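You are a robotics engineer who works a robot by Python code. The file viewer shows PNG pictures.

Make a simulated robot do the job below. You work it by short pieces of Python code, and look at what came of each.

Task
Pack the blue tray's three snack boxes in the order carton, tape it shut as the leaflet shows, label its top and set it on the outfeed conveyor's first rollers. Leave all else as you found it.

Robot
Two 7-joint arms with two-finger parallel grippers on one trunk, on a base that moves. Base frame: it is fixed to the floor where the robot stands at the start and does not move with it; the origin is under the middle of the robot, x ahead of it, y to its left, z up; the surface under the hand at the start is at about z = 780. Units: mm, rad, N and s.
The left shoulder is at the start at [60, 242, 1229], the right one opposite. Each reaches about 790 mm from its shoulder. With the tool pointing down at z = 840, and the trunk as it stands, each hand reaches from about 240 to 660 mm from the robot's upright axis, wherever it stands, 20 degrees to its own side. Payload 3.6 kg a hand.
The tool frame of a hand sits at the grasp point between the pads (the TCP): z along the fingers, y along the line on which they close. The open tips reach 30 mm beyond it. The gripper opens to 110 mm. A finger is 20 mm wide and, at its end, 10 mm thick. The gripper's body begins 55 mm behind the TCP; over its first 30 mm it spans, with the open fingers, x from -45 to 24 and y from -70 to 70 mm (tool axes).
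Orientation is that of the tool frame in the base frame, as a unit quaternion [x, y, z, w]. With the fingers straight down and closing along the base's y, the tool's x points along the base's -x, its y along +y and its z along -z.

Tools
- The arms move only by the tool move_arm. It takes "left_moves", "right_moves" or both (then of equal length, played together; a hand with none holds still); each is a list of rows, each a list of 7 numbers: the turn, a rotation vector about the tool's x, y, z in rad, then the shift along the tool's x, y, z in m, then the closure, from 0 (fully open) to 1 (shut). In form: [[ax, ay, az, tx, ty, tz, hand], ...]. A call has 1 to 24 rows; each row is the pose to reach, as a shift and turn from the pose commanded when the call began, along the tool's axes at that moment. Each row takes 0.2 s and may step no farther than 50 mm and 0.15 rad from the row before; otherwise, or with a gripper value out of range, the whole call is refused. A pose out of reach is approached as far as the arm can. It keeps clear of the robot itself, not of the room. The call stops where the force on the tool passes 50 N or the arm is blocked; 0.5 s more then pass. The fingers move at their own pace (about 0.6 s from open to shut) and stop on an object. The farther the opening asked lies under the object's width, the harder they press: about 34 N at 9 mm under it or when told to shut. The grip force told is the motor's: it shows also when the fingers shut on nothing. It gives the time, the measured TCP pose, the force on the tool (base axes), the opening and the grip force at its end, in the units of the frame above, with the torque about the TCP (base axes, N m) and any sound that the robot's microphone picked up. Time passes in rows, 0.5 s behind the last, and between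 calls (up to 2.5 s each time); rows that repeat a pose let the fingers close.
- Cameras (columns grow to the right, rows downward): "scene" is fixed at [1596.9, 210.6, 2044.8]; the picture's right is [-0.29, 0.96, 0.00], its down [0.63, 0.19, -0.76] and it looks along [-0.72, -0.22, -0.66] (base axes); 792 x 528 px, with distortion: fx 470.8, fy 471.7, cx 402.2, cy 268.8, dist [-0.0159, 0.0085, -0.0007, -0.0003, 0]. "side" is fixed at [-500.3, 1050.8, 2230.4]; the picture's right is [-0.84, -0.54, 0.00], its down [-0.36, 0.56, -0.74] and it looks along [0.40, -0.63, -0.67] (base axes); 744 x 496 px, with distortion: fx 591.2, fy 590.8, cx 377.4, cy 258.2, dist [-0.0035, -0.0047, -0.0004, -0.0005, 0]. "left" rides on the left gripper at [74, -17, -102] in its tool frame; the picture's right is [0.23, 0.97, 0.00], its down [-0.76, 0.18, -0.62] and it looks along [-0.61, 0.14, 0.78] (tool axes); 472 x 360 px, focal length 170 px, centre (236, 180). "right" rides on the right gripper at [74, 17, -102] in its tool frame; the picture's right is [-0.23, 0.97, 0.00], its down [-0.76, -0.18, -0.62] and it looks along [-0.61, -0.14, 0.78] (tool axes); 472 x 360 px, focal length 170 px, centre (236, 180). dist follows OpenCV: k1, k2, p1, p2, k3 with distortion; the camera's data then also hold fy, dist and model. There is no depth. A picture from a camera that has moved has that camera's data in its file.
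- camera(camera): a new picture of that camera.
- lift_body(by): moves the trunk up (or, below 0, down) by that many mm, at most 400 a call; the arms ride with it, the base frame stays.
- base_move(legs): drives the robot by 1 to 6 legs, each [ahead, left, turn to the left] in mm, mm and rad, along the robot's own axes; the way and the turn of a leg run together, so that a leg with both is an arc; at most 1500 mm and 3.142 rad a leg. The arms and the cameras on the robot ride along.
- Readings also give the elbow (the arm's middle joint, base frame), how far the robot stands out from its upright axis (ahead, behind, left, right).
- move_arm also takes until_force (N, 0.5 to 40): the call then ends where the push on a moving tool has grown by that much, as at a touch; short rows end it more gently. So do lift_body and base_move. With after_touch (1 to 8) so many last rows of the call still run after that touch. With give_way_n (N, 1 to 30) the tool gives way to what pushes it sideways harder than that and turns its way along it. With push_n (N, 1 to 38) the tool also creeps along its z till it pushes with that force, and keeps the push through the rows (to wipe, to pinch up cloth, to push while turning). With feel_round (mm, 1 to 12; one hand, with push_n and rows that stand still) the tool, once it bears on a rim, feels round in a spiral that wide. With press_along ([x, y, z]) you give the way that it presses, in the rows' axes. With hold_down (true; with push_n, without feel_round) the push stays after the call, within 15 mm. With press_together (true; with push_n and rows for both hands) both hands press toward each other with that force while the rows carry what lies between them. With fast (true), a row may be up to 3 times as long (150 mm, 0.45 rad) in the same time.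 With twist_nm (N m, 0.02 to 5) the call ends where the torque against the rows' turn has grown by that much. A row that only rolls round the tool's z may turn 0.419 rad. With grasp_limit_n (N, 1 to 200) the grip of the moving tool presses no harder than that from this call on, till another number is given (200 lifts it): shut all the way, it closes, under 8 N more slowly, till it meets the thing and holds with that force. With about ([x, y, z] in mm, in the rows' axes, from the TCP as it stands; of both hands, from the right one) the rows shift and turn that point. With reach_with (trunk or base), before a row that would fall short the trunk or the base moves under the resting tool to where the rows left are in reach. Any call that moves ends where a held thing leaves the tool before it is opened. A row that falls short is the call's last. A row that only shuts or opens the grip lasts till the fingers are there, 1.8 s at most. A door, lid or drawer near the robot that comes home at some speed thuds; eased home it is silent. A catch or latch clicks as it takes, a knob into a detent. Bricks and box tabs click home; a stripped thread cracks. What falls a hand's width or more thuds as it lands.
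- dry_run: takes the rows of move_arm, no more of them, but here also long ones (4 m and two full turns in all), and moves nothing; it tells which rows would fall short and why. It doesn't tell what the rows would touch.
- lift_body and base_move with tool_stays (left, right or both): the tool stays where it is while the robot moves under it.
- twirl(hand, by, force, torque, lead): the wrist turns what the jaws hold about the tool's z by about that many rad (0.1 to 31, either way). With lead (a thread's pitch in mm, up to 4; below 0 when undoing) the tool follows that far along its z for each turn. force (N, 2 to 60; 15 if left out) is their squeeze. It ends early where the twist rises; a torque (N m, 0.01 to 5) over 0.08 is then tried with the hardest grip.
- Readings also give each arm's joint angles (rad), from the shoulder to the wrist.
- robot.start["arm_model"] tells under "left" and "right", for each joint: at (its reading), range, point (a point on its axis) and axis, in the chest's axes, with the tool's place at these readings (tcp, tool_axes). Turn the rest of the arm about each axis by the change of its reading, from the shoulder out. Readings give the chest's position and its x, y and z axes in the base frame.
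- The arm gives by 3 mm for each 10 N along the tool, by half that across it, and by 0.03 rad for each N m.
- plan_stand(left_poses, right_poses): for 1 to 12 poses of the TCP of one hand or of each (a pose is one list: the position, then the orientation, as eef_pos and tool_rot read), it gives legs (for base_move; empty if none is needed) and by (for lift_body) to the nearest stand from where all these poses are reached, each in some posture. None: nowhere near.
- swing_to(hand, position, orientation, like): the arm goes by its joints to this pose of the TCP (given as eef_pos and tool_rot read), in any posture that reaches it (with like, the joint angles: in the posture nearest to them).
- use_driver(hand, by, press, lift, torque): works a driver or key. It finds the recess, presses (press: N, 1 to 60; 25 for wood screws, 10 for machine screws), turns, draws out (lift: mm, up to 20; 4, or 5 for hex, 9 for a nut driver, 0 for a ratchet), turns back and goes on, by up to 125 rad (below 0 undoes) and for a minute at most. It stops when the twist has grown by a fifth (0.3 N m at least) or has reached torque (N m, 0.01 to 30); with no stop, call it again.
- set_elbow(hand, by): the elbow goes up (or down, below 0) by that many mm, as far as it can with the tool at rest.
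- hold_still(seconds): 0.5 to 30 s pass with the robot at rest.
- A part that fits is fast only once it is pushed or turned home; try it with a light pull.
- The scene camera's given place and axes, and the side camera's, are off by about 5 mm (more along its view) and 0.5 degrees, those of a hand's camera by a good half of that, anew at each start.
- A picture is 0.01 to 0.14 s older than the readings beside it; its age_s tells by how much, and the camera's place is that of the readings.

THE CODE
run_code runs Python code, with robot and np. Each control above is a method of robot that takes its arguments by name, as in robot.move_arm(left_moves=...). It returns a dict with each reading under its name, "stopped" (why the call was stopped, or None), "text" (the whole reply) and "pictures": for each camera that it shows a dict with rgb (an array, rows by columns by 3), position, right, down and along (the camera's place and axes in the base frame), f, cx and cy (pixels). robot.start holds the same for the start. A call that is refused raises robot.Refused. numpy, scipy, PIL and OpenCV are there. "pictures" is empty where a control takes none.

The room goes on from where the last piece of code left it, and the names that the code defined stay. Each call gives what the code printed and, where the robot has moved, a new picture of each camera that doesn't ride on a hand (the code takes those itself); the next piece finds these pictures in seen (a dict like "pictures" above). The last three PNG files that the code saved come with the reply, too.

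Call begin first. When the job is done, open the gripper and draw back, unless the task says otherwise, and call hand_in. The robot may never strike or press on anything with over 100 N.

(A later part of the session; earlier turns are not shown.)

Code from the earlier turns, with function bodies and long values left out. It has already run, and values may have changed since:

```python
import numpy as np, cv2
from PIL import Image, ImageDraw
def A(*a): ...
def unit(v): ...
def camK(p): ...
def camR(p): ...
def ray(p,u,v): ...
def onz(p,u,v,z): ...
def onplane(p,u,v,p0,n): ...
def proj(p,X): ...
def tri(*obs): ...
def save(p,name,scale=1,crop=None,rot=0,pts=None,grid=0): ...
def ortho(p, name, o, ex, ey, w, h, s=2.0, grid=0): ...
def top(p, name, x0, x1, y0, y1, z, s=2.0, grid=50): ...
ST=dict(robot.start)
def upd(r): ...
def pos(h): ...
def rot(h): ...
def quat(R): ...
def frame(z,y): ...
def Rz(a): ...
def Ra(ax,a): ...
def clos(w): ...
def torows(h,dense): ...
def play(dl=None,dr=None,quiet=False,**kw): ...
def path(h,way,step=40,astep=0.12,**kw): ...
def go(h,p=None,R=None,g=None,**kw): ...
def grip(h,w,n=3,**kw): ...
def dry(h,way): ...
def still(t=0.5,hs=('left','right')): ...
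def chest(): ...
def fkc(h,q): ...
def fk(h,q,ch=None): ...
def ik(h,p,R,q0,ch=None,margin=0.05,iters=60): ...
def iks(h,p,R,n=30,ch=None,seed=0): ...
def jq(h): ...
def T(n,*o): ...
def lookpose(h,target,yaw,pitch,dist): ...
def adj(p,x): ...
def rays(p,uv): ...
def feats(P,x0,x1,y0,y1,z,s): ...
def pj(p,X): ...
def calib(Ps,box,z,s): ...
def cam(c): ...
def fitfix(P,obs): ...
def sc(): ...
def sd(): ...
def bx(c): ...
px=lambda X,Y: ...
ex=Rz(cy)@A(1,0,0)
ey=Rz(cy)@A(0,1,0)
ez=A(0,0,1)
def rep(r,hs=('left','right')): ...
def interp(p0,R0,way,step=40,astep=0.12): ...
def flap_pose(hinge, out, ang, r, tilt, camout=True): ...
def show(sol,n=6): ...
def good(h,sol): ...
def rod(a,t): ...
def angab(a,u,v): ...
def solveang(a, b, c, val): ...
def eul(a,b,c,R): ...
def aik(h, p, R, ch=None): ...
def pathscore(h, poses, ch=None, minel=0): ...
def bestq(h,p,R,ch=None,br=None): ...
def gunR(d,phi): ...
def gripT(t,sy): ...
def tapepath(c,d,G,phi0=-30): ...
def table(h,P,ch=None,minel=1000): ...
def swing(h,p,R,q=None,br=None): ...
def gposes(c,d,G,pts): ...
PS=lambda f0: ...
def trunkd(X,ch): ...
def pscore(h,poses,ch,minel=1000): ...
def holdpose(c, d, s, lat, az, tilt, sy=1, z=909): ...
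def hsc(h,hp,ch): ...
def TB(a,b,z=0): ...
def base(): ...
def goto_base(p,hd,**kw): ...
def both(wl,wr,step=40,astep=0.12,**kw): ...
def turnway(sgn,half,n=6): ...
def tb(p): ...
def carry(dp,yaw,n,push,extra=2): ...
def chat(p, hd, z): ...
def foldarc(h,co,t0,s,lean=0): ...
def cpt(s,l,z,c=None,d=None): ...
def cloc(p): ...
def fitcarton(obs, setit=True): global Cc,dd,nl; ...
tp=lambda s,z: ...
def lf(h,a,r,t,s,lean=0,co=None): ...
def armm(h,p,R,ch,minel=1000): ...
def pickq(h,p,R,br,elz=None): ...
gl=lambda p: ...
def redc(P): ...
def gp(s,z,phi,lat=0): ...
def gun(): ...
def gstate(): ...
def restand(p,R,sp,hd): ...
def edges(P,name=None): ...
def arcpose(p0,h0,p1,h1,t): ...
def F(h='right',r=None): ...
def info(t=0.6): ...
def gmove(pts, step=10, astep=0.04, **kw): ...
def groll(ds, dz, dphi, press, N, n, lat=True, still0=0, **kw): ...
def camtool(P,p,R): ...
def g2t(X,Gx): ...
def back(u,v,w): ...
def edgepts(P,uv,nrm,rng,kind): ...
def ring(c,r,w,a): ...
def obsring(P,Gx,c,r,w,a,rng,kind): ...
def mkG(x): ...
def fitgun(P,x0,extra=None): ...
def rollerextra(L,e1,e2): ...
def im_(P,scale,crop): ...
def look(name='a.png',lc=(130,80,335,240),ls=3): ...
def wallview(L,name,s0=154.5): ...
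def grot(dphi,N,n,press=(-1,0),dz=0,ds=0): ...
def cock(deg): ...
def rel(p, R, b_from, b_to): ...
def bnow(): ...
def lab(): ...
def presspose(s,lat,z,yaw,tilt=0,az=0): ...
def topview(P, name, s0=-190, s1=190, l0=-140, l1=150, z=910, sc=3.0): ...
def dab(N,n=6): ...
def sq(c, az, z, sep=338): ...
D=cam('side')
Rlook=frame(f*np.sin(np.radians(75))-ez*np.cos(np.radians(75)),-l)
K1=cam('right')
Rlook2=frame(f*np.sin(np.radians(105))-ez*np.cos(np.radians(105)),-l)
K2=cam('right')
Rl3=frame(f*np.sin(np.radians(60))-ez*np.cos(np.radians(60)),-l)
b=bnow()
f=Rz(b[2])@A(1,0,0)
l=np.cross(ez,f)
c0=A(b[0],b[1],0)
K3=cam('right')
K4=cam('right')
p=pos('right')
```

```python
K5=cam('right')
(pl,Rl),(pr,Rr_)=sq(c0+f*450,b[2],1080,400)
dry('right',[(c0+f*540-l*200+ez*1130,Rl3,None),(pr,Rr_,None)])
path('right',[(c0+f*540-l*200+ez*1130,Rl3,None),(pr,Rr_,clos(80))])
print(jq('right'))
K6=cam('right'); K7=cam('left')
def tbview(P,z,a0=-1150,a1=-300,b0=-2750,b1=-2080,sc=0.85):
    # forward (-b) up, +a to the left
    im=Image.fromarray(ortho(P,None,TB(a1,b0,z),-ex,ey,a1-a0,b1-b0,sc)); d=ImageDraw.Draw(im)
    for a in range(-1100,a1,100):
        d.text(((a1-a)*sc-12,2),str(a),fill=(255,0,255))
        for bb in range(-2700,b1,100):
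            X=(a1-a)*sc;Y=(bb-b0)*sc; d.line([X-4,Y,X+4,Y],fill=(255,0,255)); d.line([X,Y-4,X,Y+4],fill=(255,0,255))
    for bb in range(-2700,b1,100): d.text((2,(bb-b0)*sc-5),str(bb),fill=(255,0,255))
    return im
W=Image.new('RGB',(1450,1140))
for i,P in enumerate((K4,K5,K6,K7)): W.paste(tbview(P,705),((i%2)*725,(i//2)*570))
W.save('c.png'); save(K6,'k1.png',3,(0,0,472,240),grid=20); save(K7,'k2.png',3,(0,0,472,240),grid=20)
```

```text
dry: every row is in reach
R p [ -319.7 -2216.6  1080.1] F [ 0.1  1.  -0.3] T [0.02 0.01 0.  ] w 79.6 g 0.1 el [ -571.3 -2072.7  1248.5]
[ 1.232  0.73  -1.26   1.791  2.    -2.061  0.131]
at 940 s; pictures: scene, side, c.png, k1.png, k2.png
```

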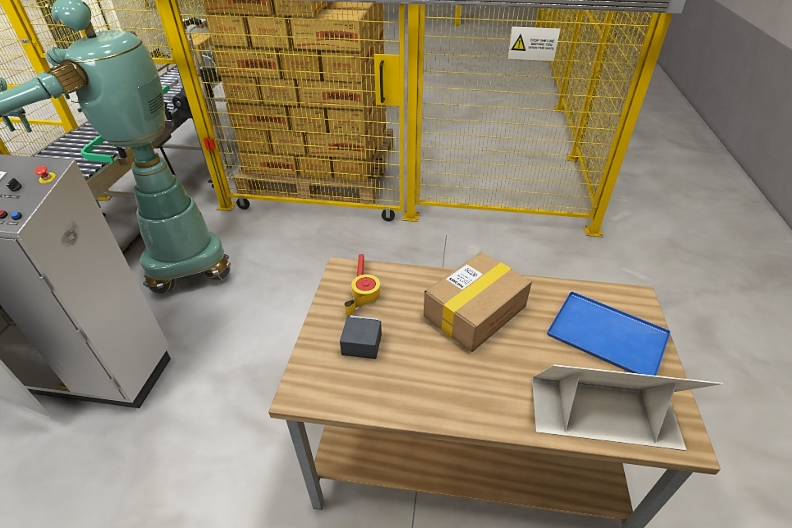

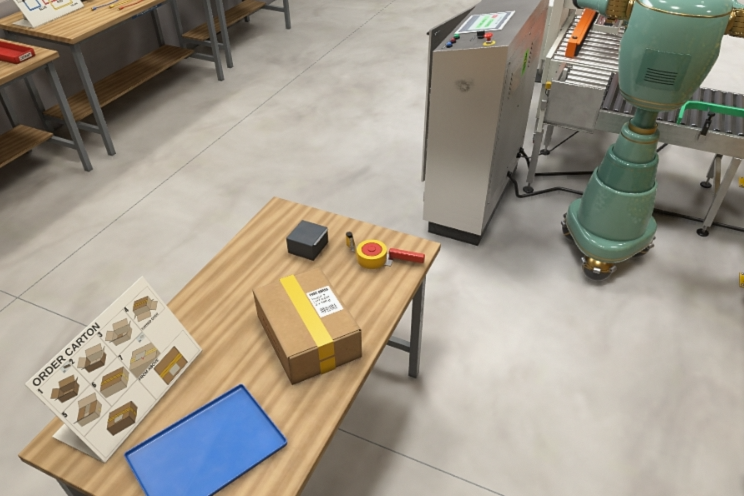

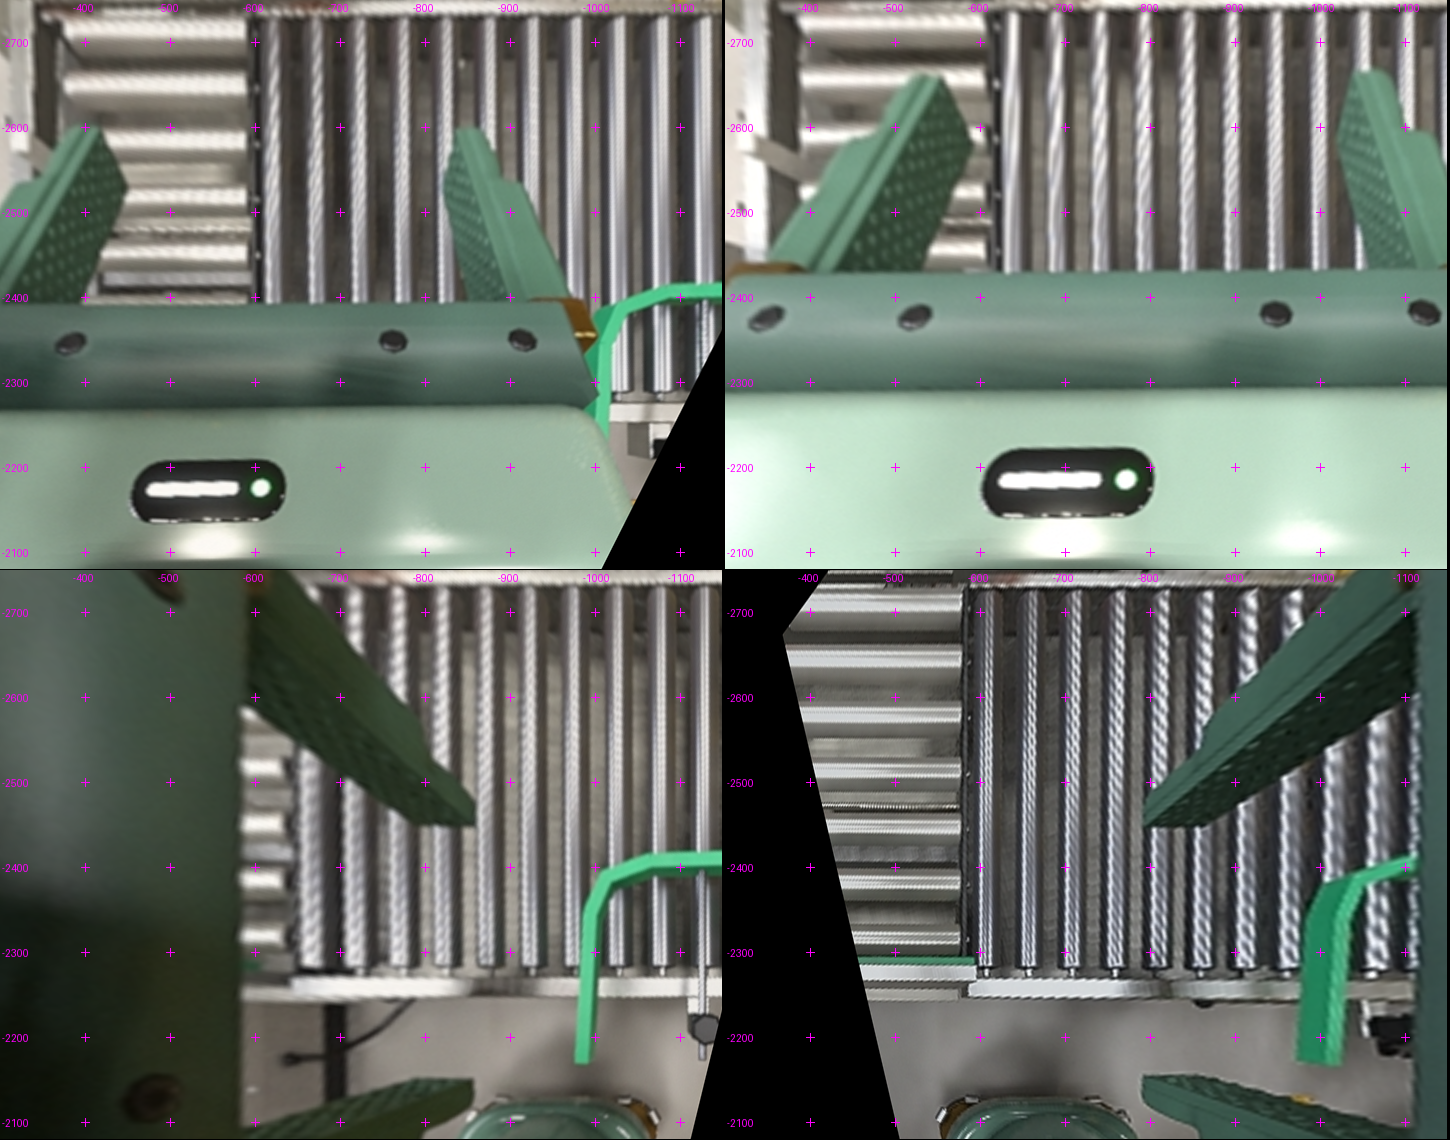

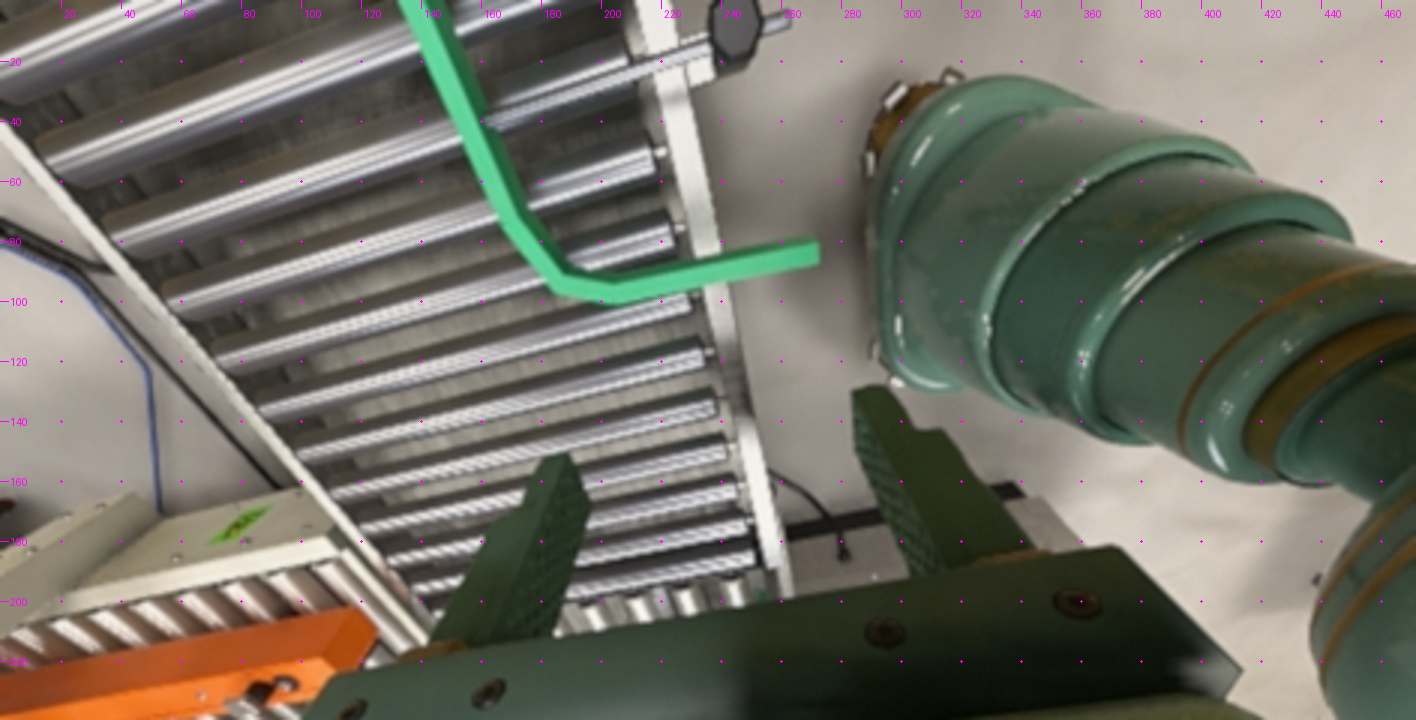

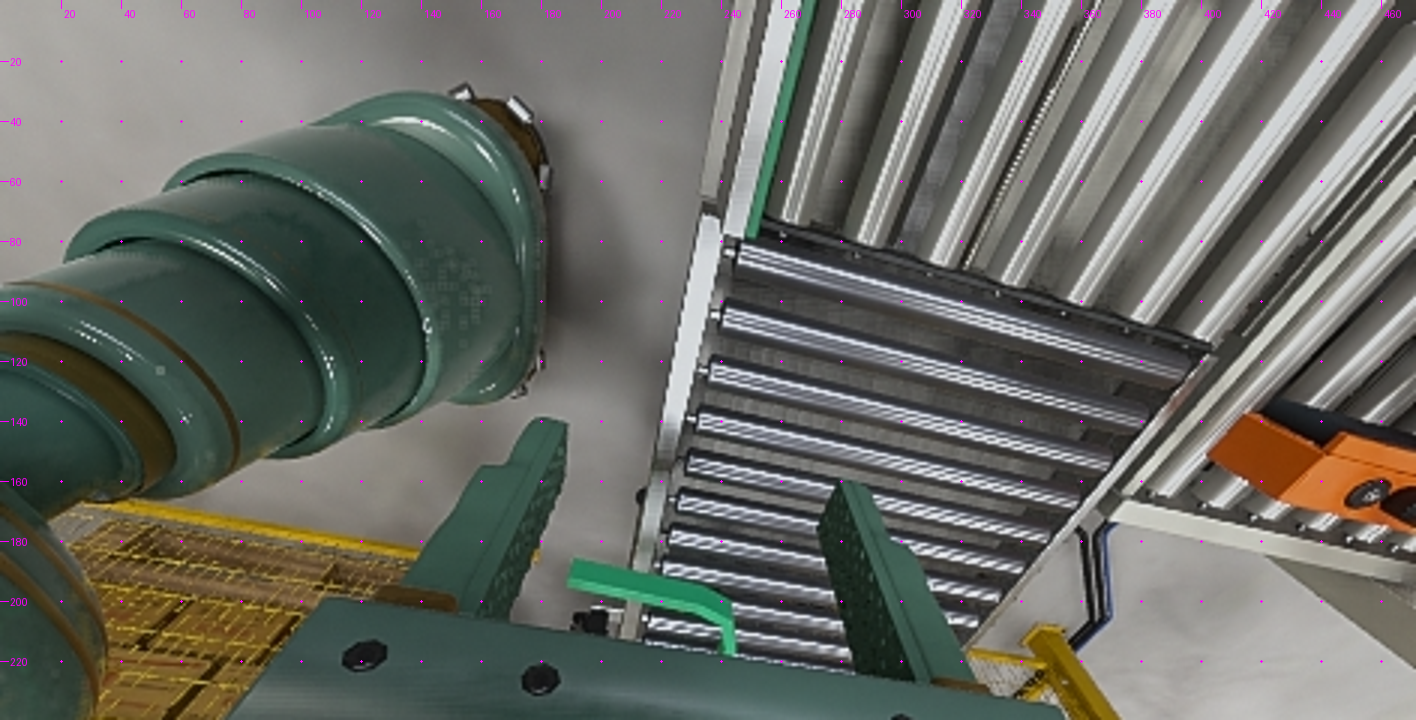

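```python
def TT(*o):
    x,e=tri(*o); return tb(x).round(1),e
print('roller1 near',TT((K7,246.5,83.8),(K6,251.2,185.5)),TT((K7,246.5,83.8),(K6,251.2,185.5),(D,604.5,108.3)))
print('roller1 far',TT((K7,396,122),(K4,228,110.5),(K3,186,146.5),(D,616.5,73)))
print('rail end top',TT((K6,272.5,84),(K7,190.5,189)))
print('rail corner',TT((K6,187,95),(K4,405,180),(K7,240,203)))
W=Image.new('RGB',(1450,1140))
for i,P in enumerate((K4,K5,K6,K7)): W.paste(tbview(P,645,b0=-2850,b1=-2180),((i%2)*725,(i//2)*570))
W.save('c.png')
```

```text
roller1 near (array([ -614.6, -2289.3,   647.3]), [1.8, 1.8]) (array([ -614.2, -2289.3,   647.7]), [1.7, 1.9, 0.9])
roller1 far (array([ -611.2, -2777.4,   653.6]), [1.2, 2.0, 1.9, 1.5])
rail end top (array([ -984.9, -2171.7,   710.2]), [1.5, 1.5])
rail corner (array([-1014.2, -2377.1,   719. ]), [5.7, 4.1, 9.0])
at 940 s; pictures: c.png
```

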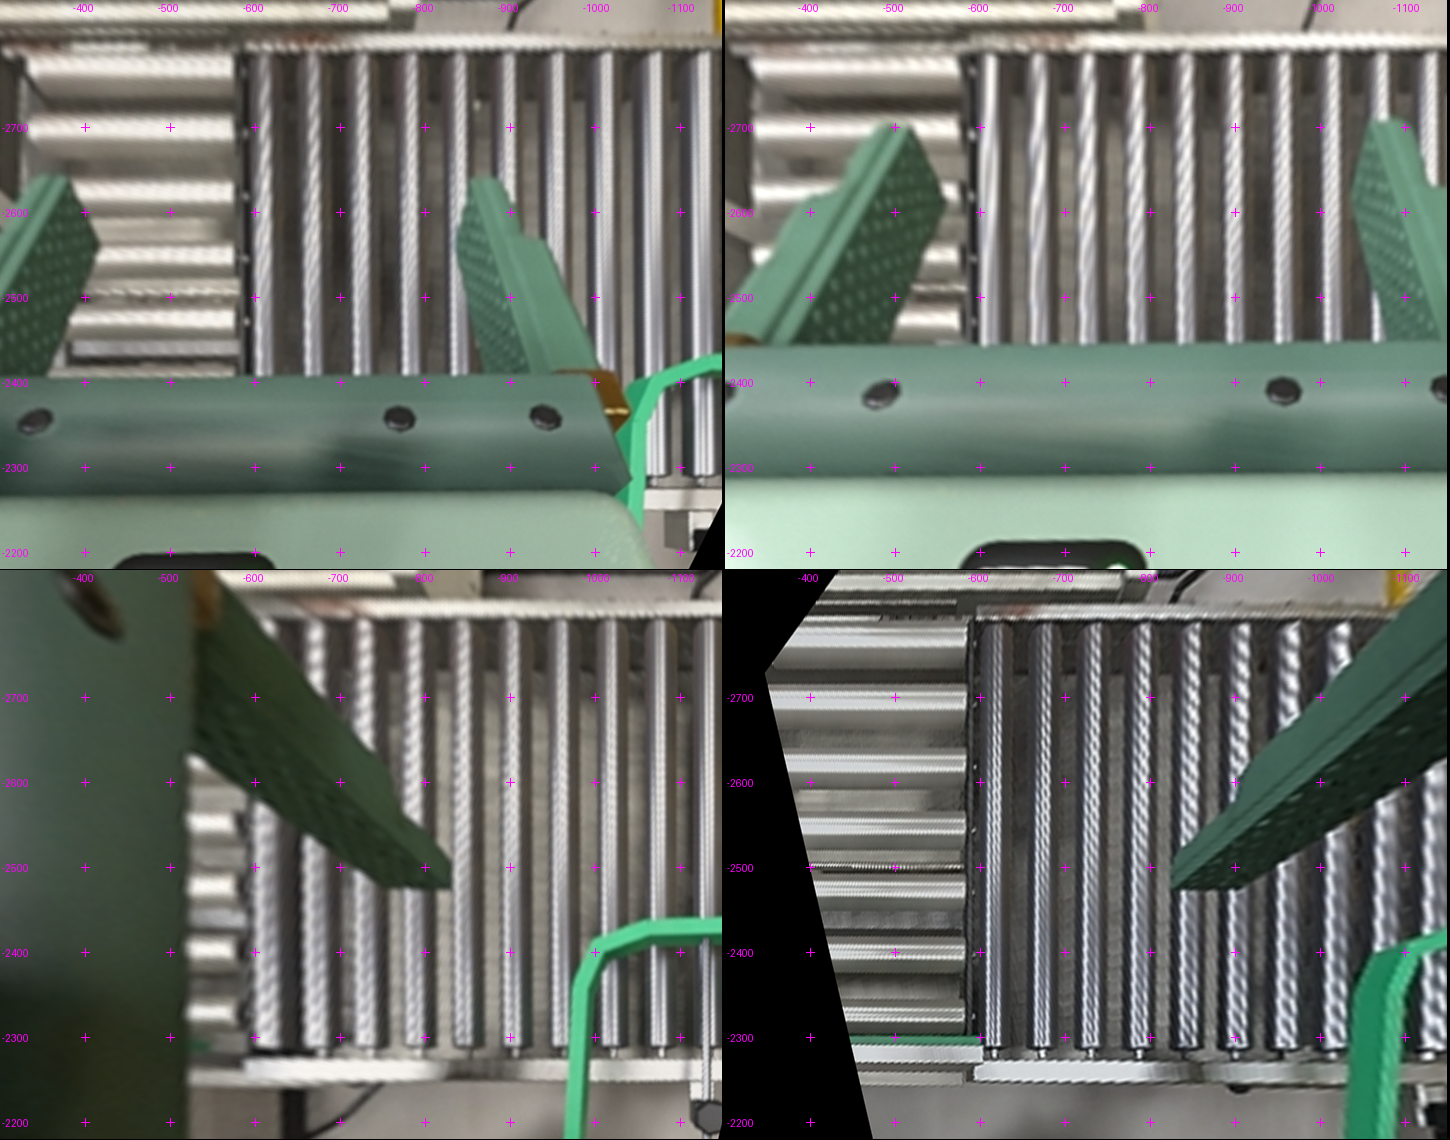

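```python
goto_base(TB(-800,-500)[:2],-81.5)
goto_base(TB(-700,-420)[:2],48)
goto_base(TB(-400,-345)[:2],48)
print(tb(A(*base()[:2],0)),ST['stands out'])
topview(cam('side'),'t.png',sc=2.5)
```

```text
L p [-104.2 -866.9 1079.5] F [0.3 0.1 0.1] T [ 0.02 -0.01  0.01] w 79.7 g 0.0 el [ 101.1 -664.7 1268.6]
R p [-499.2 -923.4 1080.7] F [0.2 0.4 0. ] T [-0.02 -0.06 -0.03] w 79.6 g 0.1 el [-752.6 -777.4 1248.7]
  base [-362.8   -445.6     -1.431] aim [-366.308 -448.755] -1.4224433403753787
L p [-136.7  112.4 1079.2] F [-2.   0.4 -0.6] T [-0.01  0.    0.  ] w 79.7 g 0.1 el [-424.   133.2 1269. ]
R p [ 165.4 -150.9 1079.8] F [-0.6 -0.1 -0.4] T [-0.01  0.02 -0.04] w 79.6 g 0.0 el [ 220.2 -433.1 1247.7]
  > cut short: leg 1
  base [-281.    -356.6      0.853] aim [-279.231 -354.853] 0.8377580409572782
L p [ 158.6  231.1 1079.7] F [ 0.1  0.1 -0.6] T [0.02 0.   0.01] w 79.7 g 0.0 el [-132.6  259.2 1270.6]
R p [ 455.5  -35.9 1079.3] F [-0.9 -0.5  0.2] T [ 0.05 -0.02 -0.02] w 79.6 g 0.1 el [ 503.6 -321.1 1246.9]
  base [   3.2  -237.      0.84] aim [   6.388 -236.334] 0.8377580409572782
[-403.251 -345.187    0.   ] [508.0, 303.0, 499.0, 502.0]
at 959 s; pictures: scene, side, t.png
```

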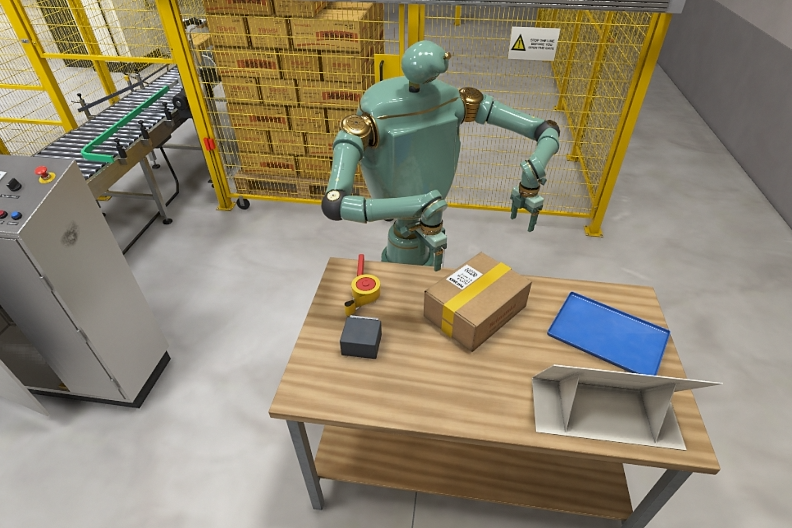

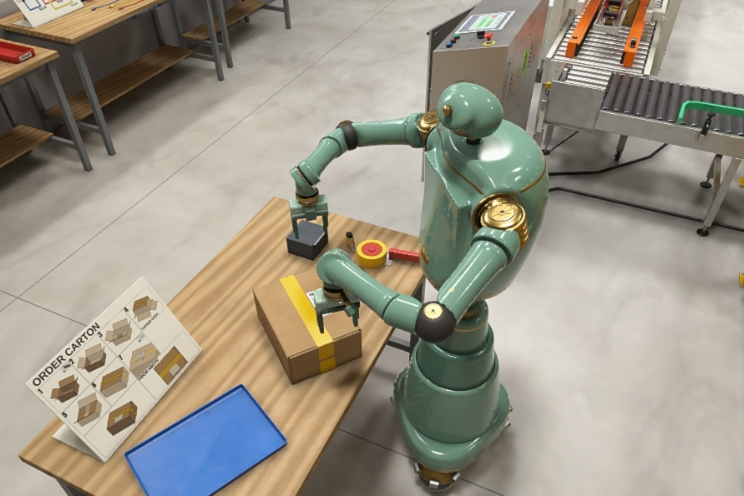

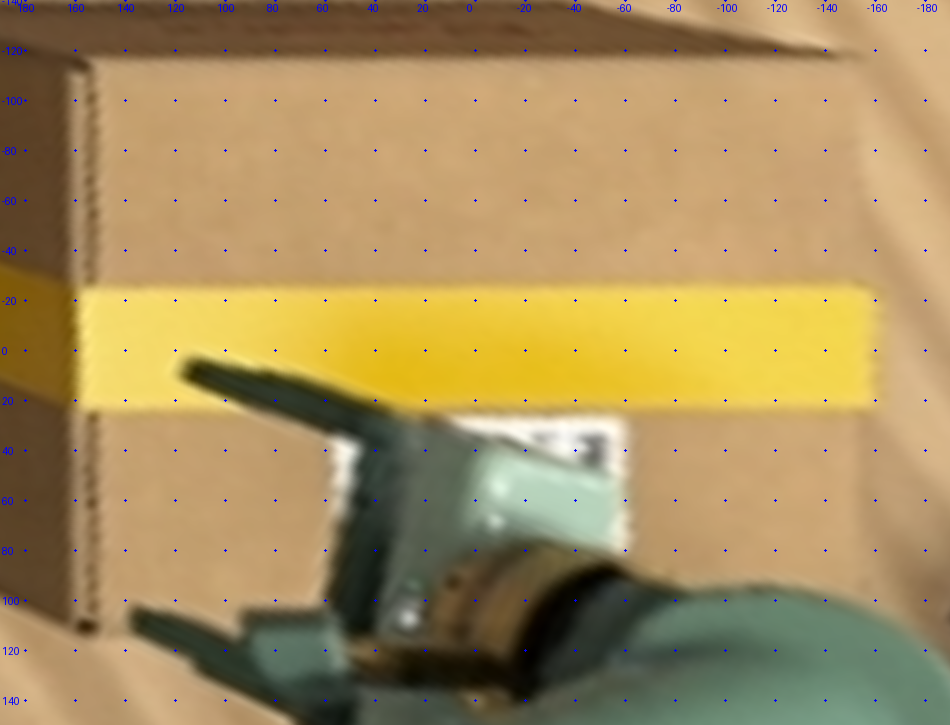

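```python
r=upd(robot.lift_body(by=-65)); rep(r)
Cn=cpt(-1.5,-2,0)
(pl,Rl),(pr,Rr_)=sq(Cn,60.25,1000,385)
both([(pl,Rl,clos(84))],[(pr,Rr_,clos(84))],step=25)
(pl,Rl),(pr,Rr_)=sq(Cn,60.25,880,375)
both([(pl,Rl,None)],[(pr,Rr_,None)],step=12,until_force=5)
print(cloc(pos('left')),cloc(pos('right')),jq('left'),jq('right'))
W=Image.new('RGB',(1416,540)); W.paste(im_(cam('left'),1.5,(0,0,472,360)),(0,0)); W.paste(im_(cam('right'),1.5,(0,0,472,360)),(708,0)); W.save('h.png')
```

```text
L p [ 159.   230.6 1016.6] F [-0.8 -0.4 -0.1] T [0.03 0.02 0.02] w 79.7 g 0.1 el [-129.4  268.4 1201.7]
R p [ 455.   -35.9 1016.8] F [-0.2  0.  -0.6] T [-0.01  0.01  0.  ] w 79.6 g 0.0 el [ 524.  -319.  1214.5]
L p [201.5 225.1 998. ] F [-0.4 -0.5 -0.1] T [0. 0. 0.] w 83.7 g 0.1 el [ -85.4  256.8 1183. ]
R p [537.2  33.5 999.6] F [0.  0.4 0.1] T [ 0.01 -0.05 -0.04] w 83.9 g 0.1 el [ 506.4 -255.  1200.3]
L p [208.  222.9 879.9] F [-0.6 -0.8  0.7] T [0.   0.01 0.  ] w 83.7 g 0.1 el [ -76.6  230.7 1122.8]
R p [533.8  37.  877.8] F [0.4 0.6 0.7] T [ 0.    0.01 -0.01] w 83.9 g 0.0 el [ 473.3 -237.5 1138.6]
[185.922  -3.193 879.9  ] [-189.184   -3.449  877.8  ] [ 1.086  0.524 -1.377  1.504 -2.588  1.726  2.218] [ 1.173  0.452 -1.358  1.077  1.677 -1.627 -0.677]
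at 969 s; pictures: scene, side, h.png
```

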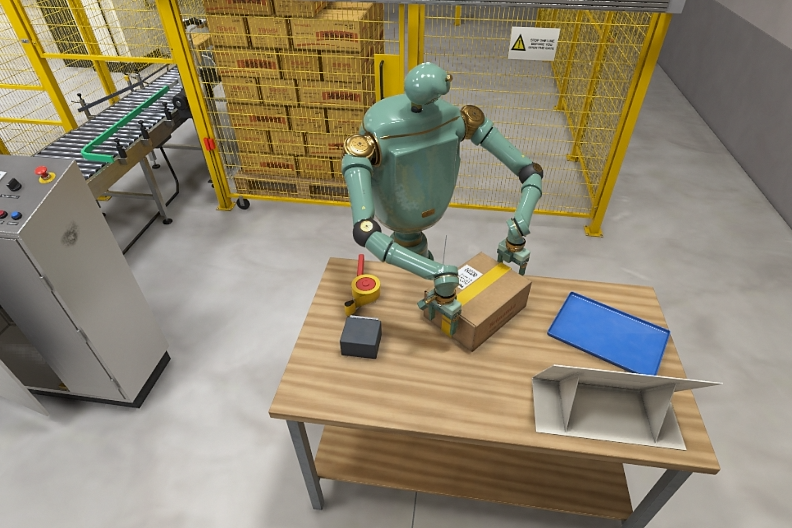

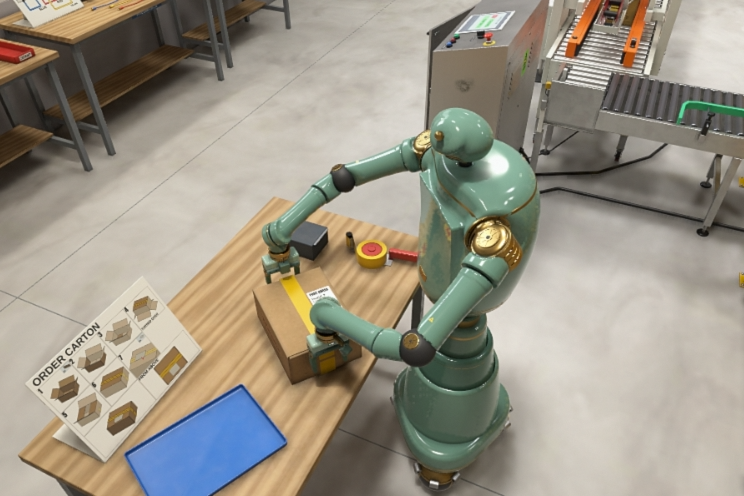

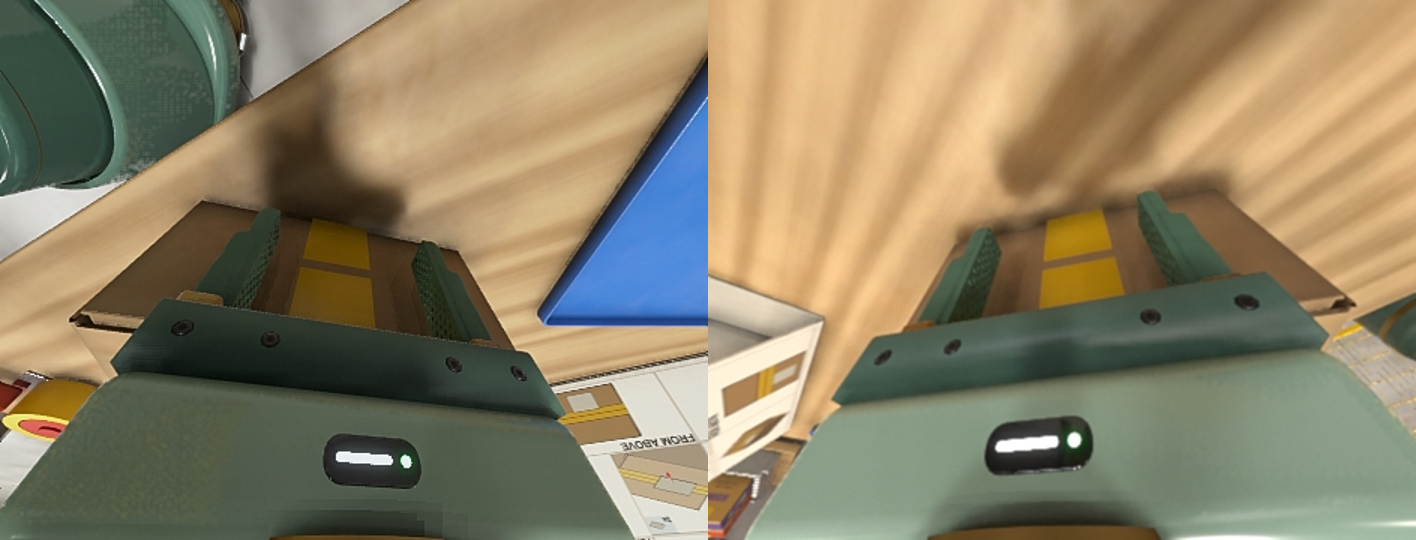

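```python
(pl,Rl),(pr,Rr_)=sq(Cn,60.25,880,339)
both([(pl,Rl,None)],[(pr,Rr_,None)],step=4,until_force=6)
carry((0,0,0),0,4,18)
print(np.linalg.norm(pos('left')-pos('right')))
carry((0,0,15),0,5,18)
still(1.0); print(np.linalg.norm(pos('left')-pos('right')))
W=Image.new('RGB',(1416,540)); H0=(cam('left'),cam('right')); W.paste(im_(H0[0],1.5,(0,0,472,360)),(0,0)); W.paste(im_(H0[1],1.5,(0,0,472,360)),(708,0)); W.save('h.png')
```

```text
L p [223.3 214.1 880.2] F [-0.8  2.1 -0.6] T [-0.05 -0.01 -0.08] w 83.6 g 0.0 el [ -59.7  229.5 1125. ]
R p [516.7  43.6 881.9] F [-0.1  0.   0.2] T [-0.02  0.01 -0.03] w 83.9 g 0.0 el [ 472.2 -233.5 1139.6]
L p [224.4 212.5 880.3] F [-18.5  10.2   5.2] T [-0.17 -0.21 -0.28] w 83.6 g 0.1 el [ -61.5  227.3 1122.9]
R p [516.7  43.3 881.9] F [14.1 -7.7  0.6] T [0.15 0.16 0.2 ] w 83.8 g 0.1 el [ 472.3 -235.1 1139.1]
337.7432308722116
L p [224.6 212.6 892.4] F [-15.2   9.4  -2.8] T [-0.14 -0.18 -0.3 ] w 83.6 g 0.0 el [ -58.8  231.7 1131.9]
R p [517.4  42.8 893.8] F [15.6 -8.5 -3.6] T [0.08 0.13 0.17] w 83.8 g 0.1 el [ 478.4 -235.7 1145.4]
L p [224.6 212.6 892.3] F [-14.6   8.3  -2.7] T [-0.1  -0.17 -0.29] w 83.6 g 0.0 el [ -58.8  231.7 1131.9]
R p [517.4  42.8 893.7] F [14.7 -8.3 -3.4] T [0.09 0.13 0.16] w 83.8 g 0.2 el [ 478.4 -235.7 1145.4]
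338.4757598410852
at 977 s; pictures: scene, side, h.png
```

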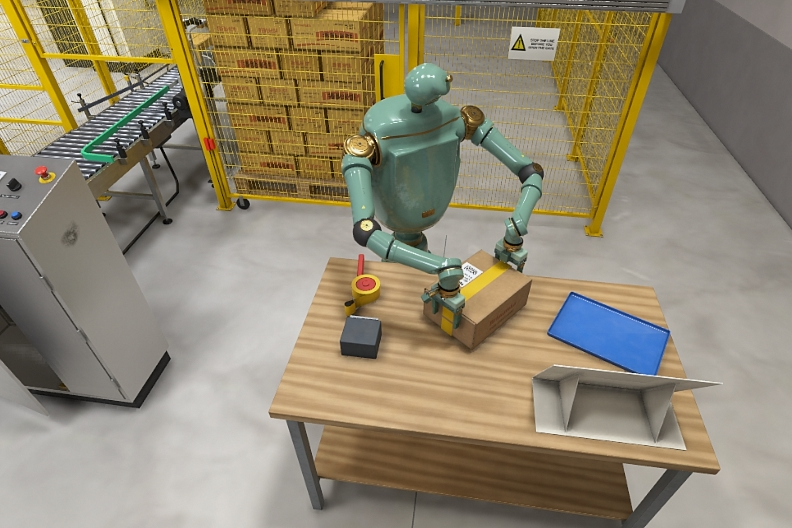

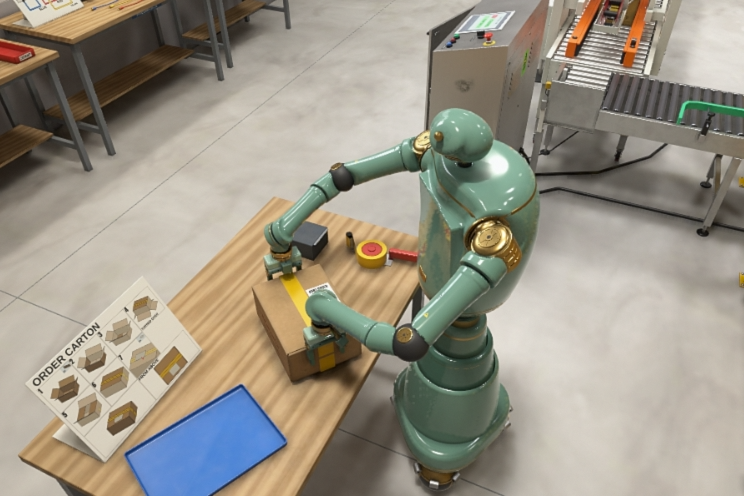

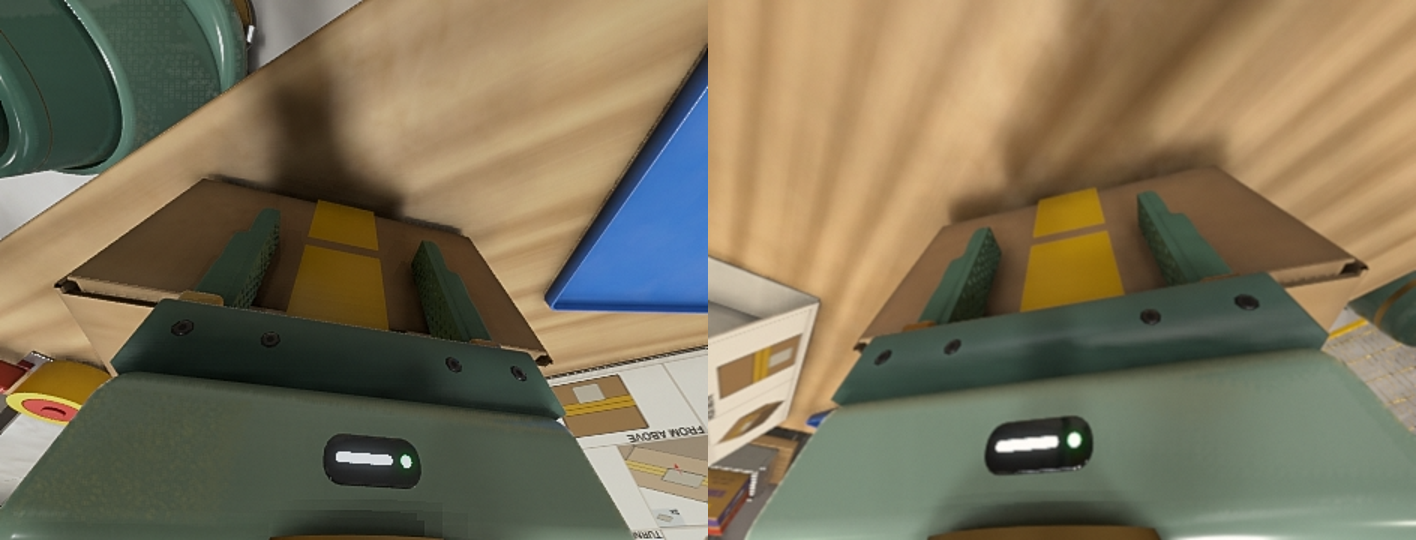

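```python
still(10.0)
def cmp(name):
    W=Image.new('RGB',(1400,480))
    for i,h in enumerate(('left','right')):
        P=cam(h); e=cv2.Canny(cv2.resize(H0[i]['rgb'][100:240,120:353],None,fx=3,fy=3,interpolation=cv2.INTER_CUBIC),25,60)
        im=cv2.resize(P['rgb'][100:240,120:353],None,fx=3,fy=3,interpolation=cv2.INTER_CUBIC); im[e>0]=(0,255,255); W.paste(Image.fromarray(im),(i*700,0))
    W.save(name)
cmp('h1.png')
carry((0,0,95),0,10,20)
b=bnow(); mid=(pos('left')+pos('right'))/2; tgt=A(b[0],b[1],mid[2])+Rz(b[2])@A(480,0,0)
dl=pos('left')-pos('right'); az=np.degrees(np.arctan2(dl[1],dl[0]))-90
print(tgt-mid,b[2]-az)
carry(tgt-mid,b[2]-az,10,20)
still(0.6); cmp('h2.png'); print(jq('left'),jq('right'))
```

```text
L p [224.6 212.6 892.3] F [-15.8   8.5  -2.4] T [-0.08 -0.18 -0.27] w 83.6 g 0.0 el [ -58.8  231.7 1131.9]
R p [517.4  42.8 893.6] F [15.8 -8.  -3.8] T [0.14 0.12 0.16] w 83.8 g 0.2 el [ 478.4 -235.7 1145.4]
L p [224.7 212.1 986.6] F [-17.7   9.2  -3.2] T [-0.08 -0.2  -0.21] w 83.6 g 0.0 el [ -62.   252.8 1182.1]
R p [518.7  43.3 988.7] F [15.8 -9.4 -4. ] T [0.11 0.14 0.23] w 83.8 g 0.0 el [ 498.6 -245.7 1191.9]
[-48.318  -7.371   0.   ] -12.009271874786734
L p [196.6 232.6 986.8] F [-14.8  13.5  -3.5] T [-0.1  -0.18 -0.11] w 83.6 g 0.1 el [ -92.9  259.2 1187.9]
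R p [449.6   8.7 988. ] F [ 14.7 -13.2  -3.5] T [0.13 0.19 0.26] w 83.8 g 0.1 el [ 508.5 -272.4 1193.6]
L p [196.4 232.4 986.8] F [-16.   14.   -3.9] T [-0.13 -0.16 -0.17] w 83.6 g 0.1 el [ -93.   261.6 1191.2]
R p [448.7   8.3 988.4] F [ 15.8 -13.4  -4.3] T [0.15 0.13 0.23] w 83.8 g 0.0 el [ 508.8 -275.  1193.3]
[ 1.34   0.635 -1.424  1.689 -2.431  1.904  2.011] [ 1.358  0.627 -1.445  1.684  1.927 -1.883  0.066]
at 995 s; pictures: scene, side, h1.png, h2.png
```

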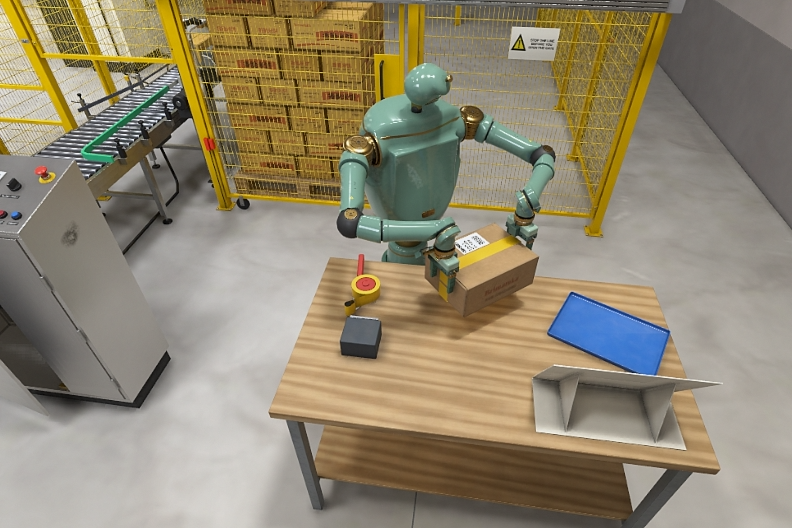

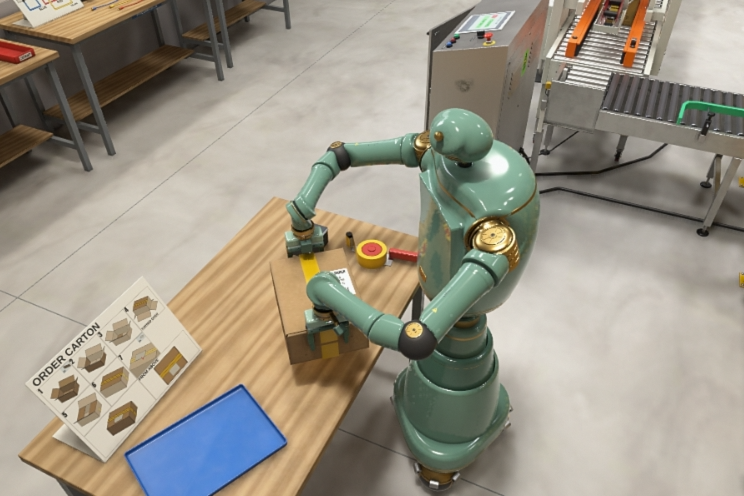

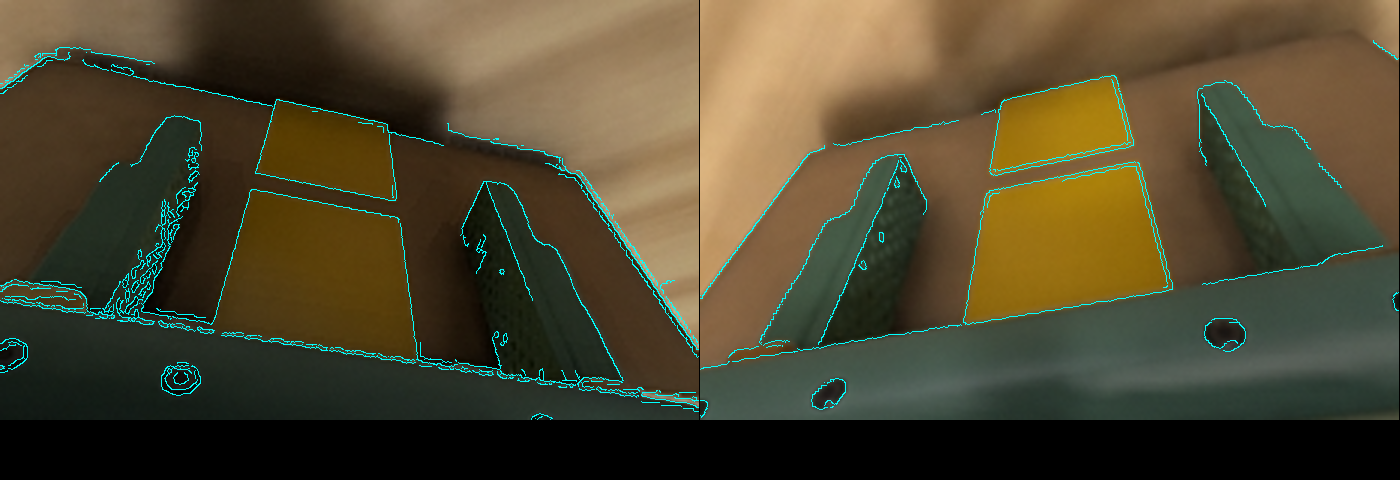

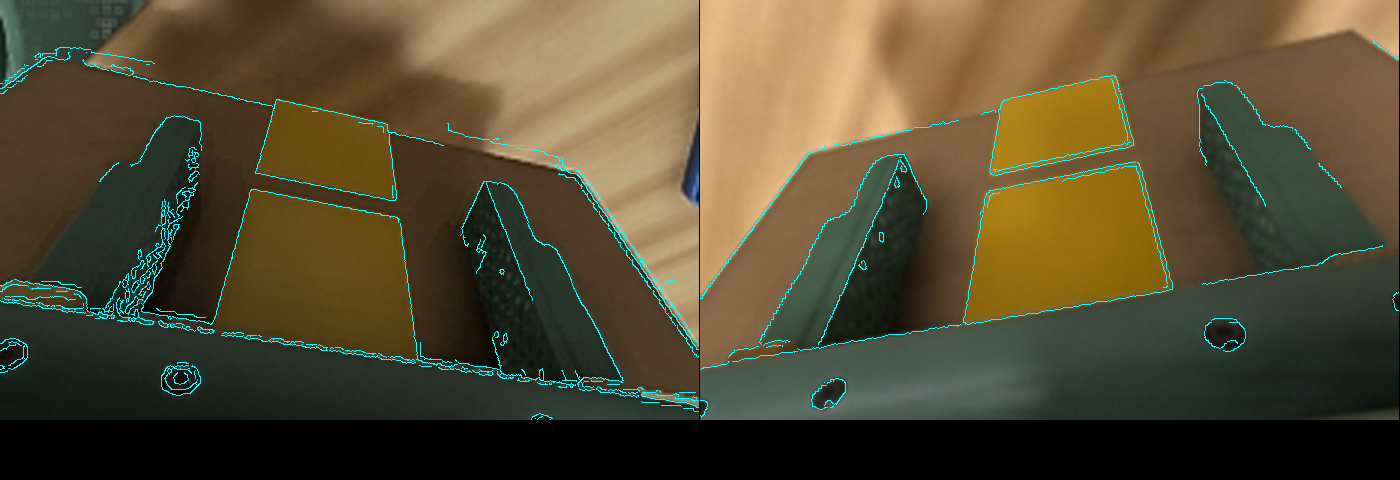

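```python
r=goto_base(TB(-830,-420)[:2],48)
r=goto_base(TB(-830,-430)[:2],-15)
r=goto_base(TB(-820,-500)[:2],-81.5)
still(0.6); cmp('h2.png'); print(np.linalg.norm(pos('left')-pos('right')),ST['stands out'])
```

```text
L p [-215.5   89.6  988.4] F [-15.1  13.4  -2.5] T [-0.14 -0.17 -0.16] w 83.6 g 0.2 el [-500.6  120.9 1190.2]
R p [  35.3 -135.3  989. ] F [ 15.  -13.   -3.3] T [0.15 0.16 0.25] w 83.8 g 0.0 el [  93.3 -418.5 1193.8]
  base [-411.4   -378.4      0.831] aim [-407.803 -374.068] 0.8377580409572782
L p [  99.2 -344.6  987.2] F [ 5.8 19.4 -4.2] T [-0.24  0.09 -0.2 ] w 83.6 g 0.2 el [  -2.2  -74.6 1189.8]
R p [  11.  -668.9  989.6] F [ -6.6 -19.2  -3.8] T [ 0.2  -0.05  0.17] w 83.9 g 0.0 el [-216.9 -850.9 1191.4]
  base [-402.2  -381.     -0.27] aim [-406.325 -383.959] -0.2617993877991494
L p [-148.8 -897.1  987.1] F [20.3  3.1 -3.1] T [-0.04  0.22 -0.19] w 83.7 g 0.0 el [  57.1 -694.7 1188.1]
R p [-481.6 -949.8  989.3] F [-20.8  -2.8  -3.8] T [ 0.02 -0.2   0.2 ] w 83.9 g 0.1 el [-738.4 -817.3 1194.4]
  base [-392.2  -453.9    -1.42] aim [-386.088 -451.712] -1.4224433403753787
L p [-148.6 -896.8  987.2] F [19.4  2.7 -3.2] T [-0.01  0.23 -0.19] w 83.7 g 0.1 el [  57.1 -694.7 1188.1]
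R p [-481.4 -949.6  989.5] F [-20.   -3.9  -3.6] T [ 0.02 -0.2   0.25] w 83.9 g 0.1 el [-738.4 -817.3 1194.4]
336.9702805886596 [536.0, 320.0, 472.0, 469.0]
at 1043 s; pictures: scene, side, h2.png
```

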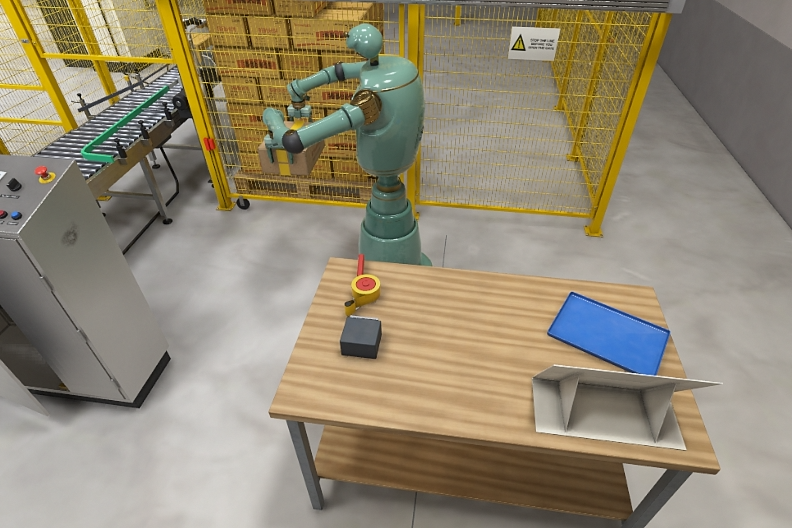

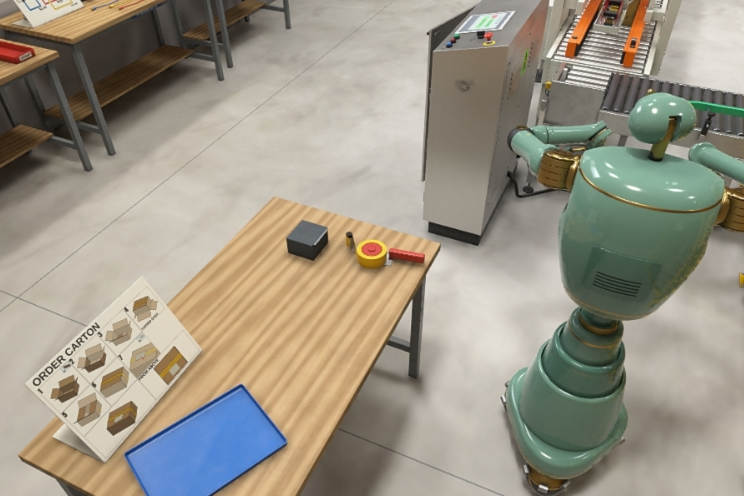

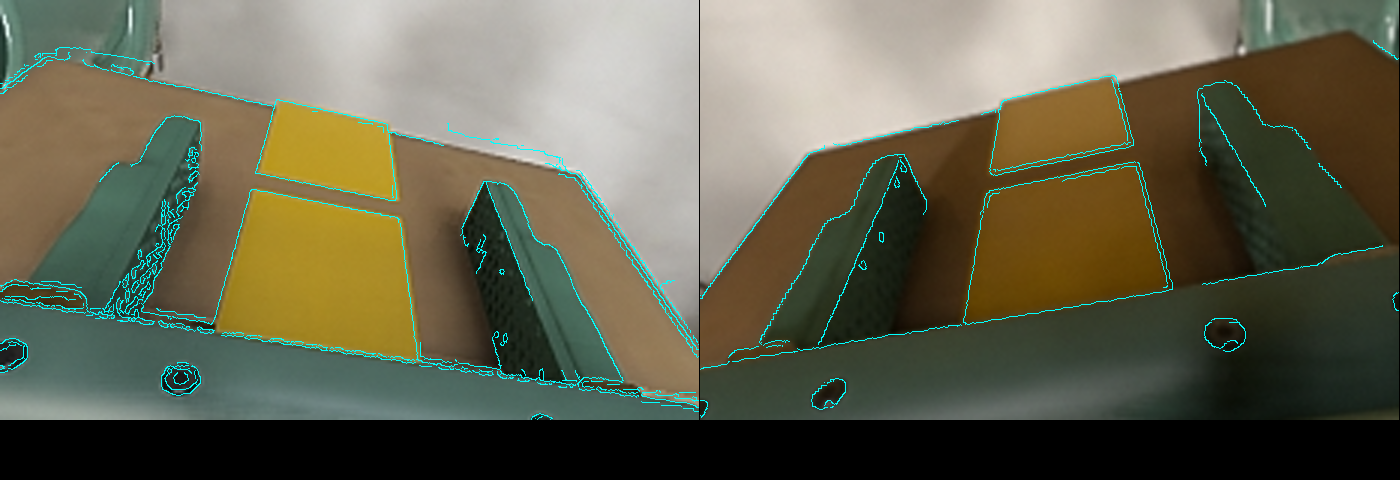

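```python
r=goto_base(TB(-790,-1750)[:2],-81.5)
if not r['stopped']: r=goto_base(TB(-778,-1995)[:2],-81.5)
mid=(pos('left')+pos('right'))/2; print(tb(mid),tb(A(*base()[:2],0)),ST['stands out'])
cmp('h2.png')
K8=cam('left'); K9=cam('right')
W=Image.new('RGB',(1450,570))
for i,P in enumerate((K8,K9)): W.paste(tbview(P,648,b0=-2850,b1=-2180),((i%2)*725,0))
W.save('c.png')
W=Image.new('RGB',(1416,540)); W.paste(im_(K8,1.5,(0,0,472,360)),(0,0)); W.paste(im_(K9,1.5,(0,0,472,360)),(708,0)); W.save('h.png')
```

```text
L p [   68.1 -2122.7   988.4] F [19.6  3.7 -3.5] T [-0.03  0.22 -0.16] w 83.7 g 0.2 el [  274.2 -1921.6  1188.7]
R p [ -264.6 -2174.3   988.7] F [-19.9  -3.2  -3.3] T [ 0.04 -0.18  0.19] w 83.9 g 0.2 el [ -520.8 -2040.1  1191.4]
  base [ -176.7   -1676.       -1.425] aim [ -171.656 -1683.547] -1.4224433403753787
L p [  124.9 -2371.9   986.8] F [19.6  2.7 -3.6] T [-0.05  0.19 -0.19] w 83.7 g 0.0 el [  329.6 -2166.9  1186.8]
R p [ -209.8 -2424.3   989.2] F [-19.9  -3.7  -3.8] T [ 0.04 -0.2   0.23] w 83.9 g 0.0 el [ -464.7 -2290.5  1194.4]
  base [ -115.1   -1927.3      -1.414] aim [ -123.575 -1924.082] -1.4224433403753787
[ -767.831 -2475.802   988.   ] [ -770.094 -1999.435     0.   ] [537.0, 313.0, 471.0, 470.0]
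at 1085 s; pictures: scene, side, h2.png, c.png, h.png
```

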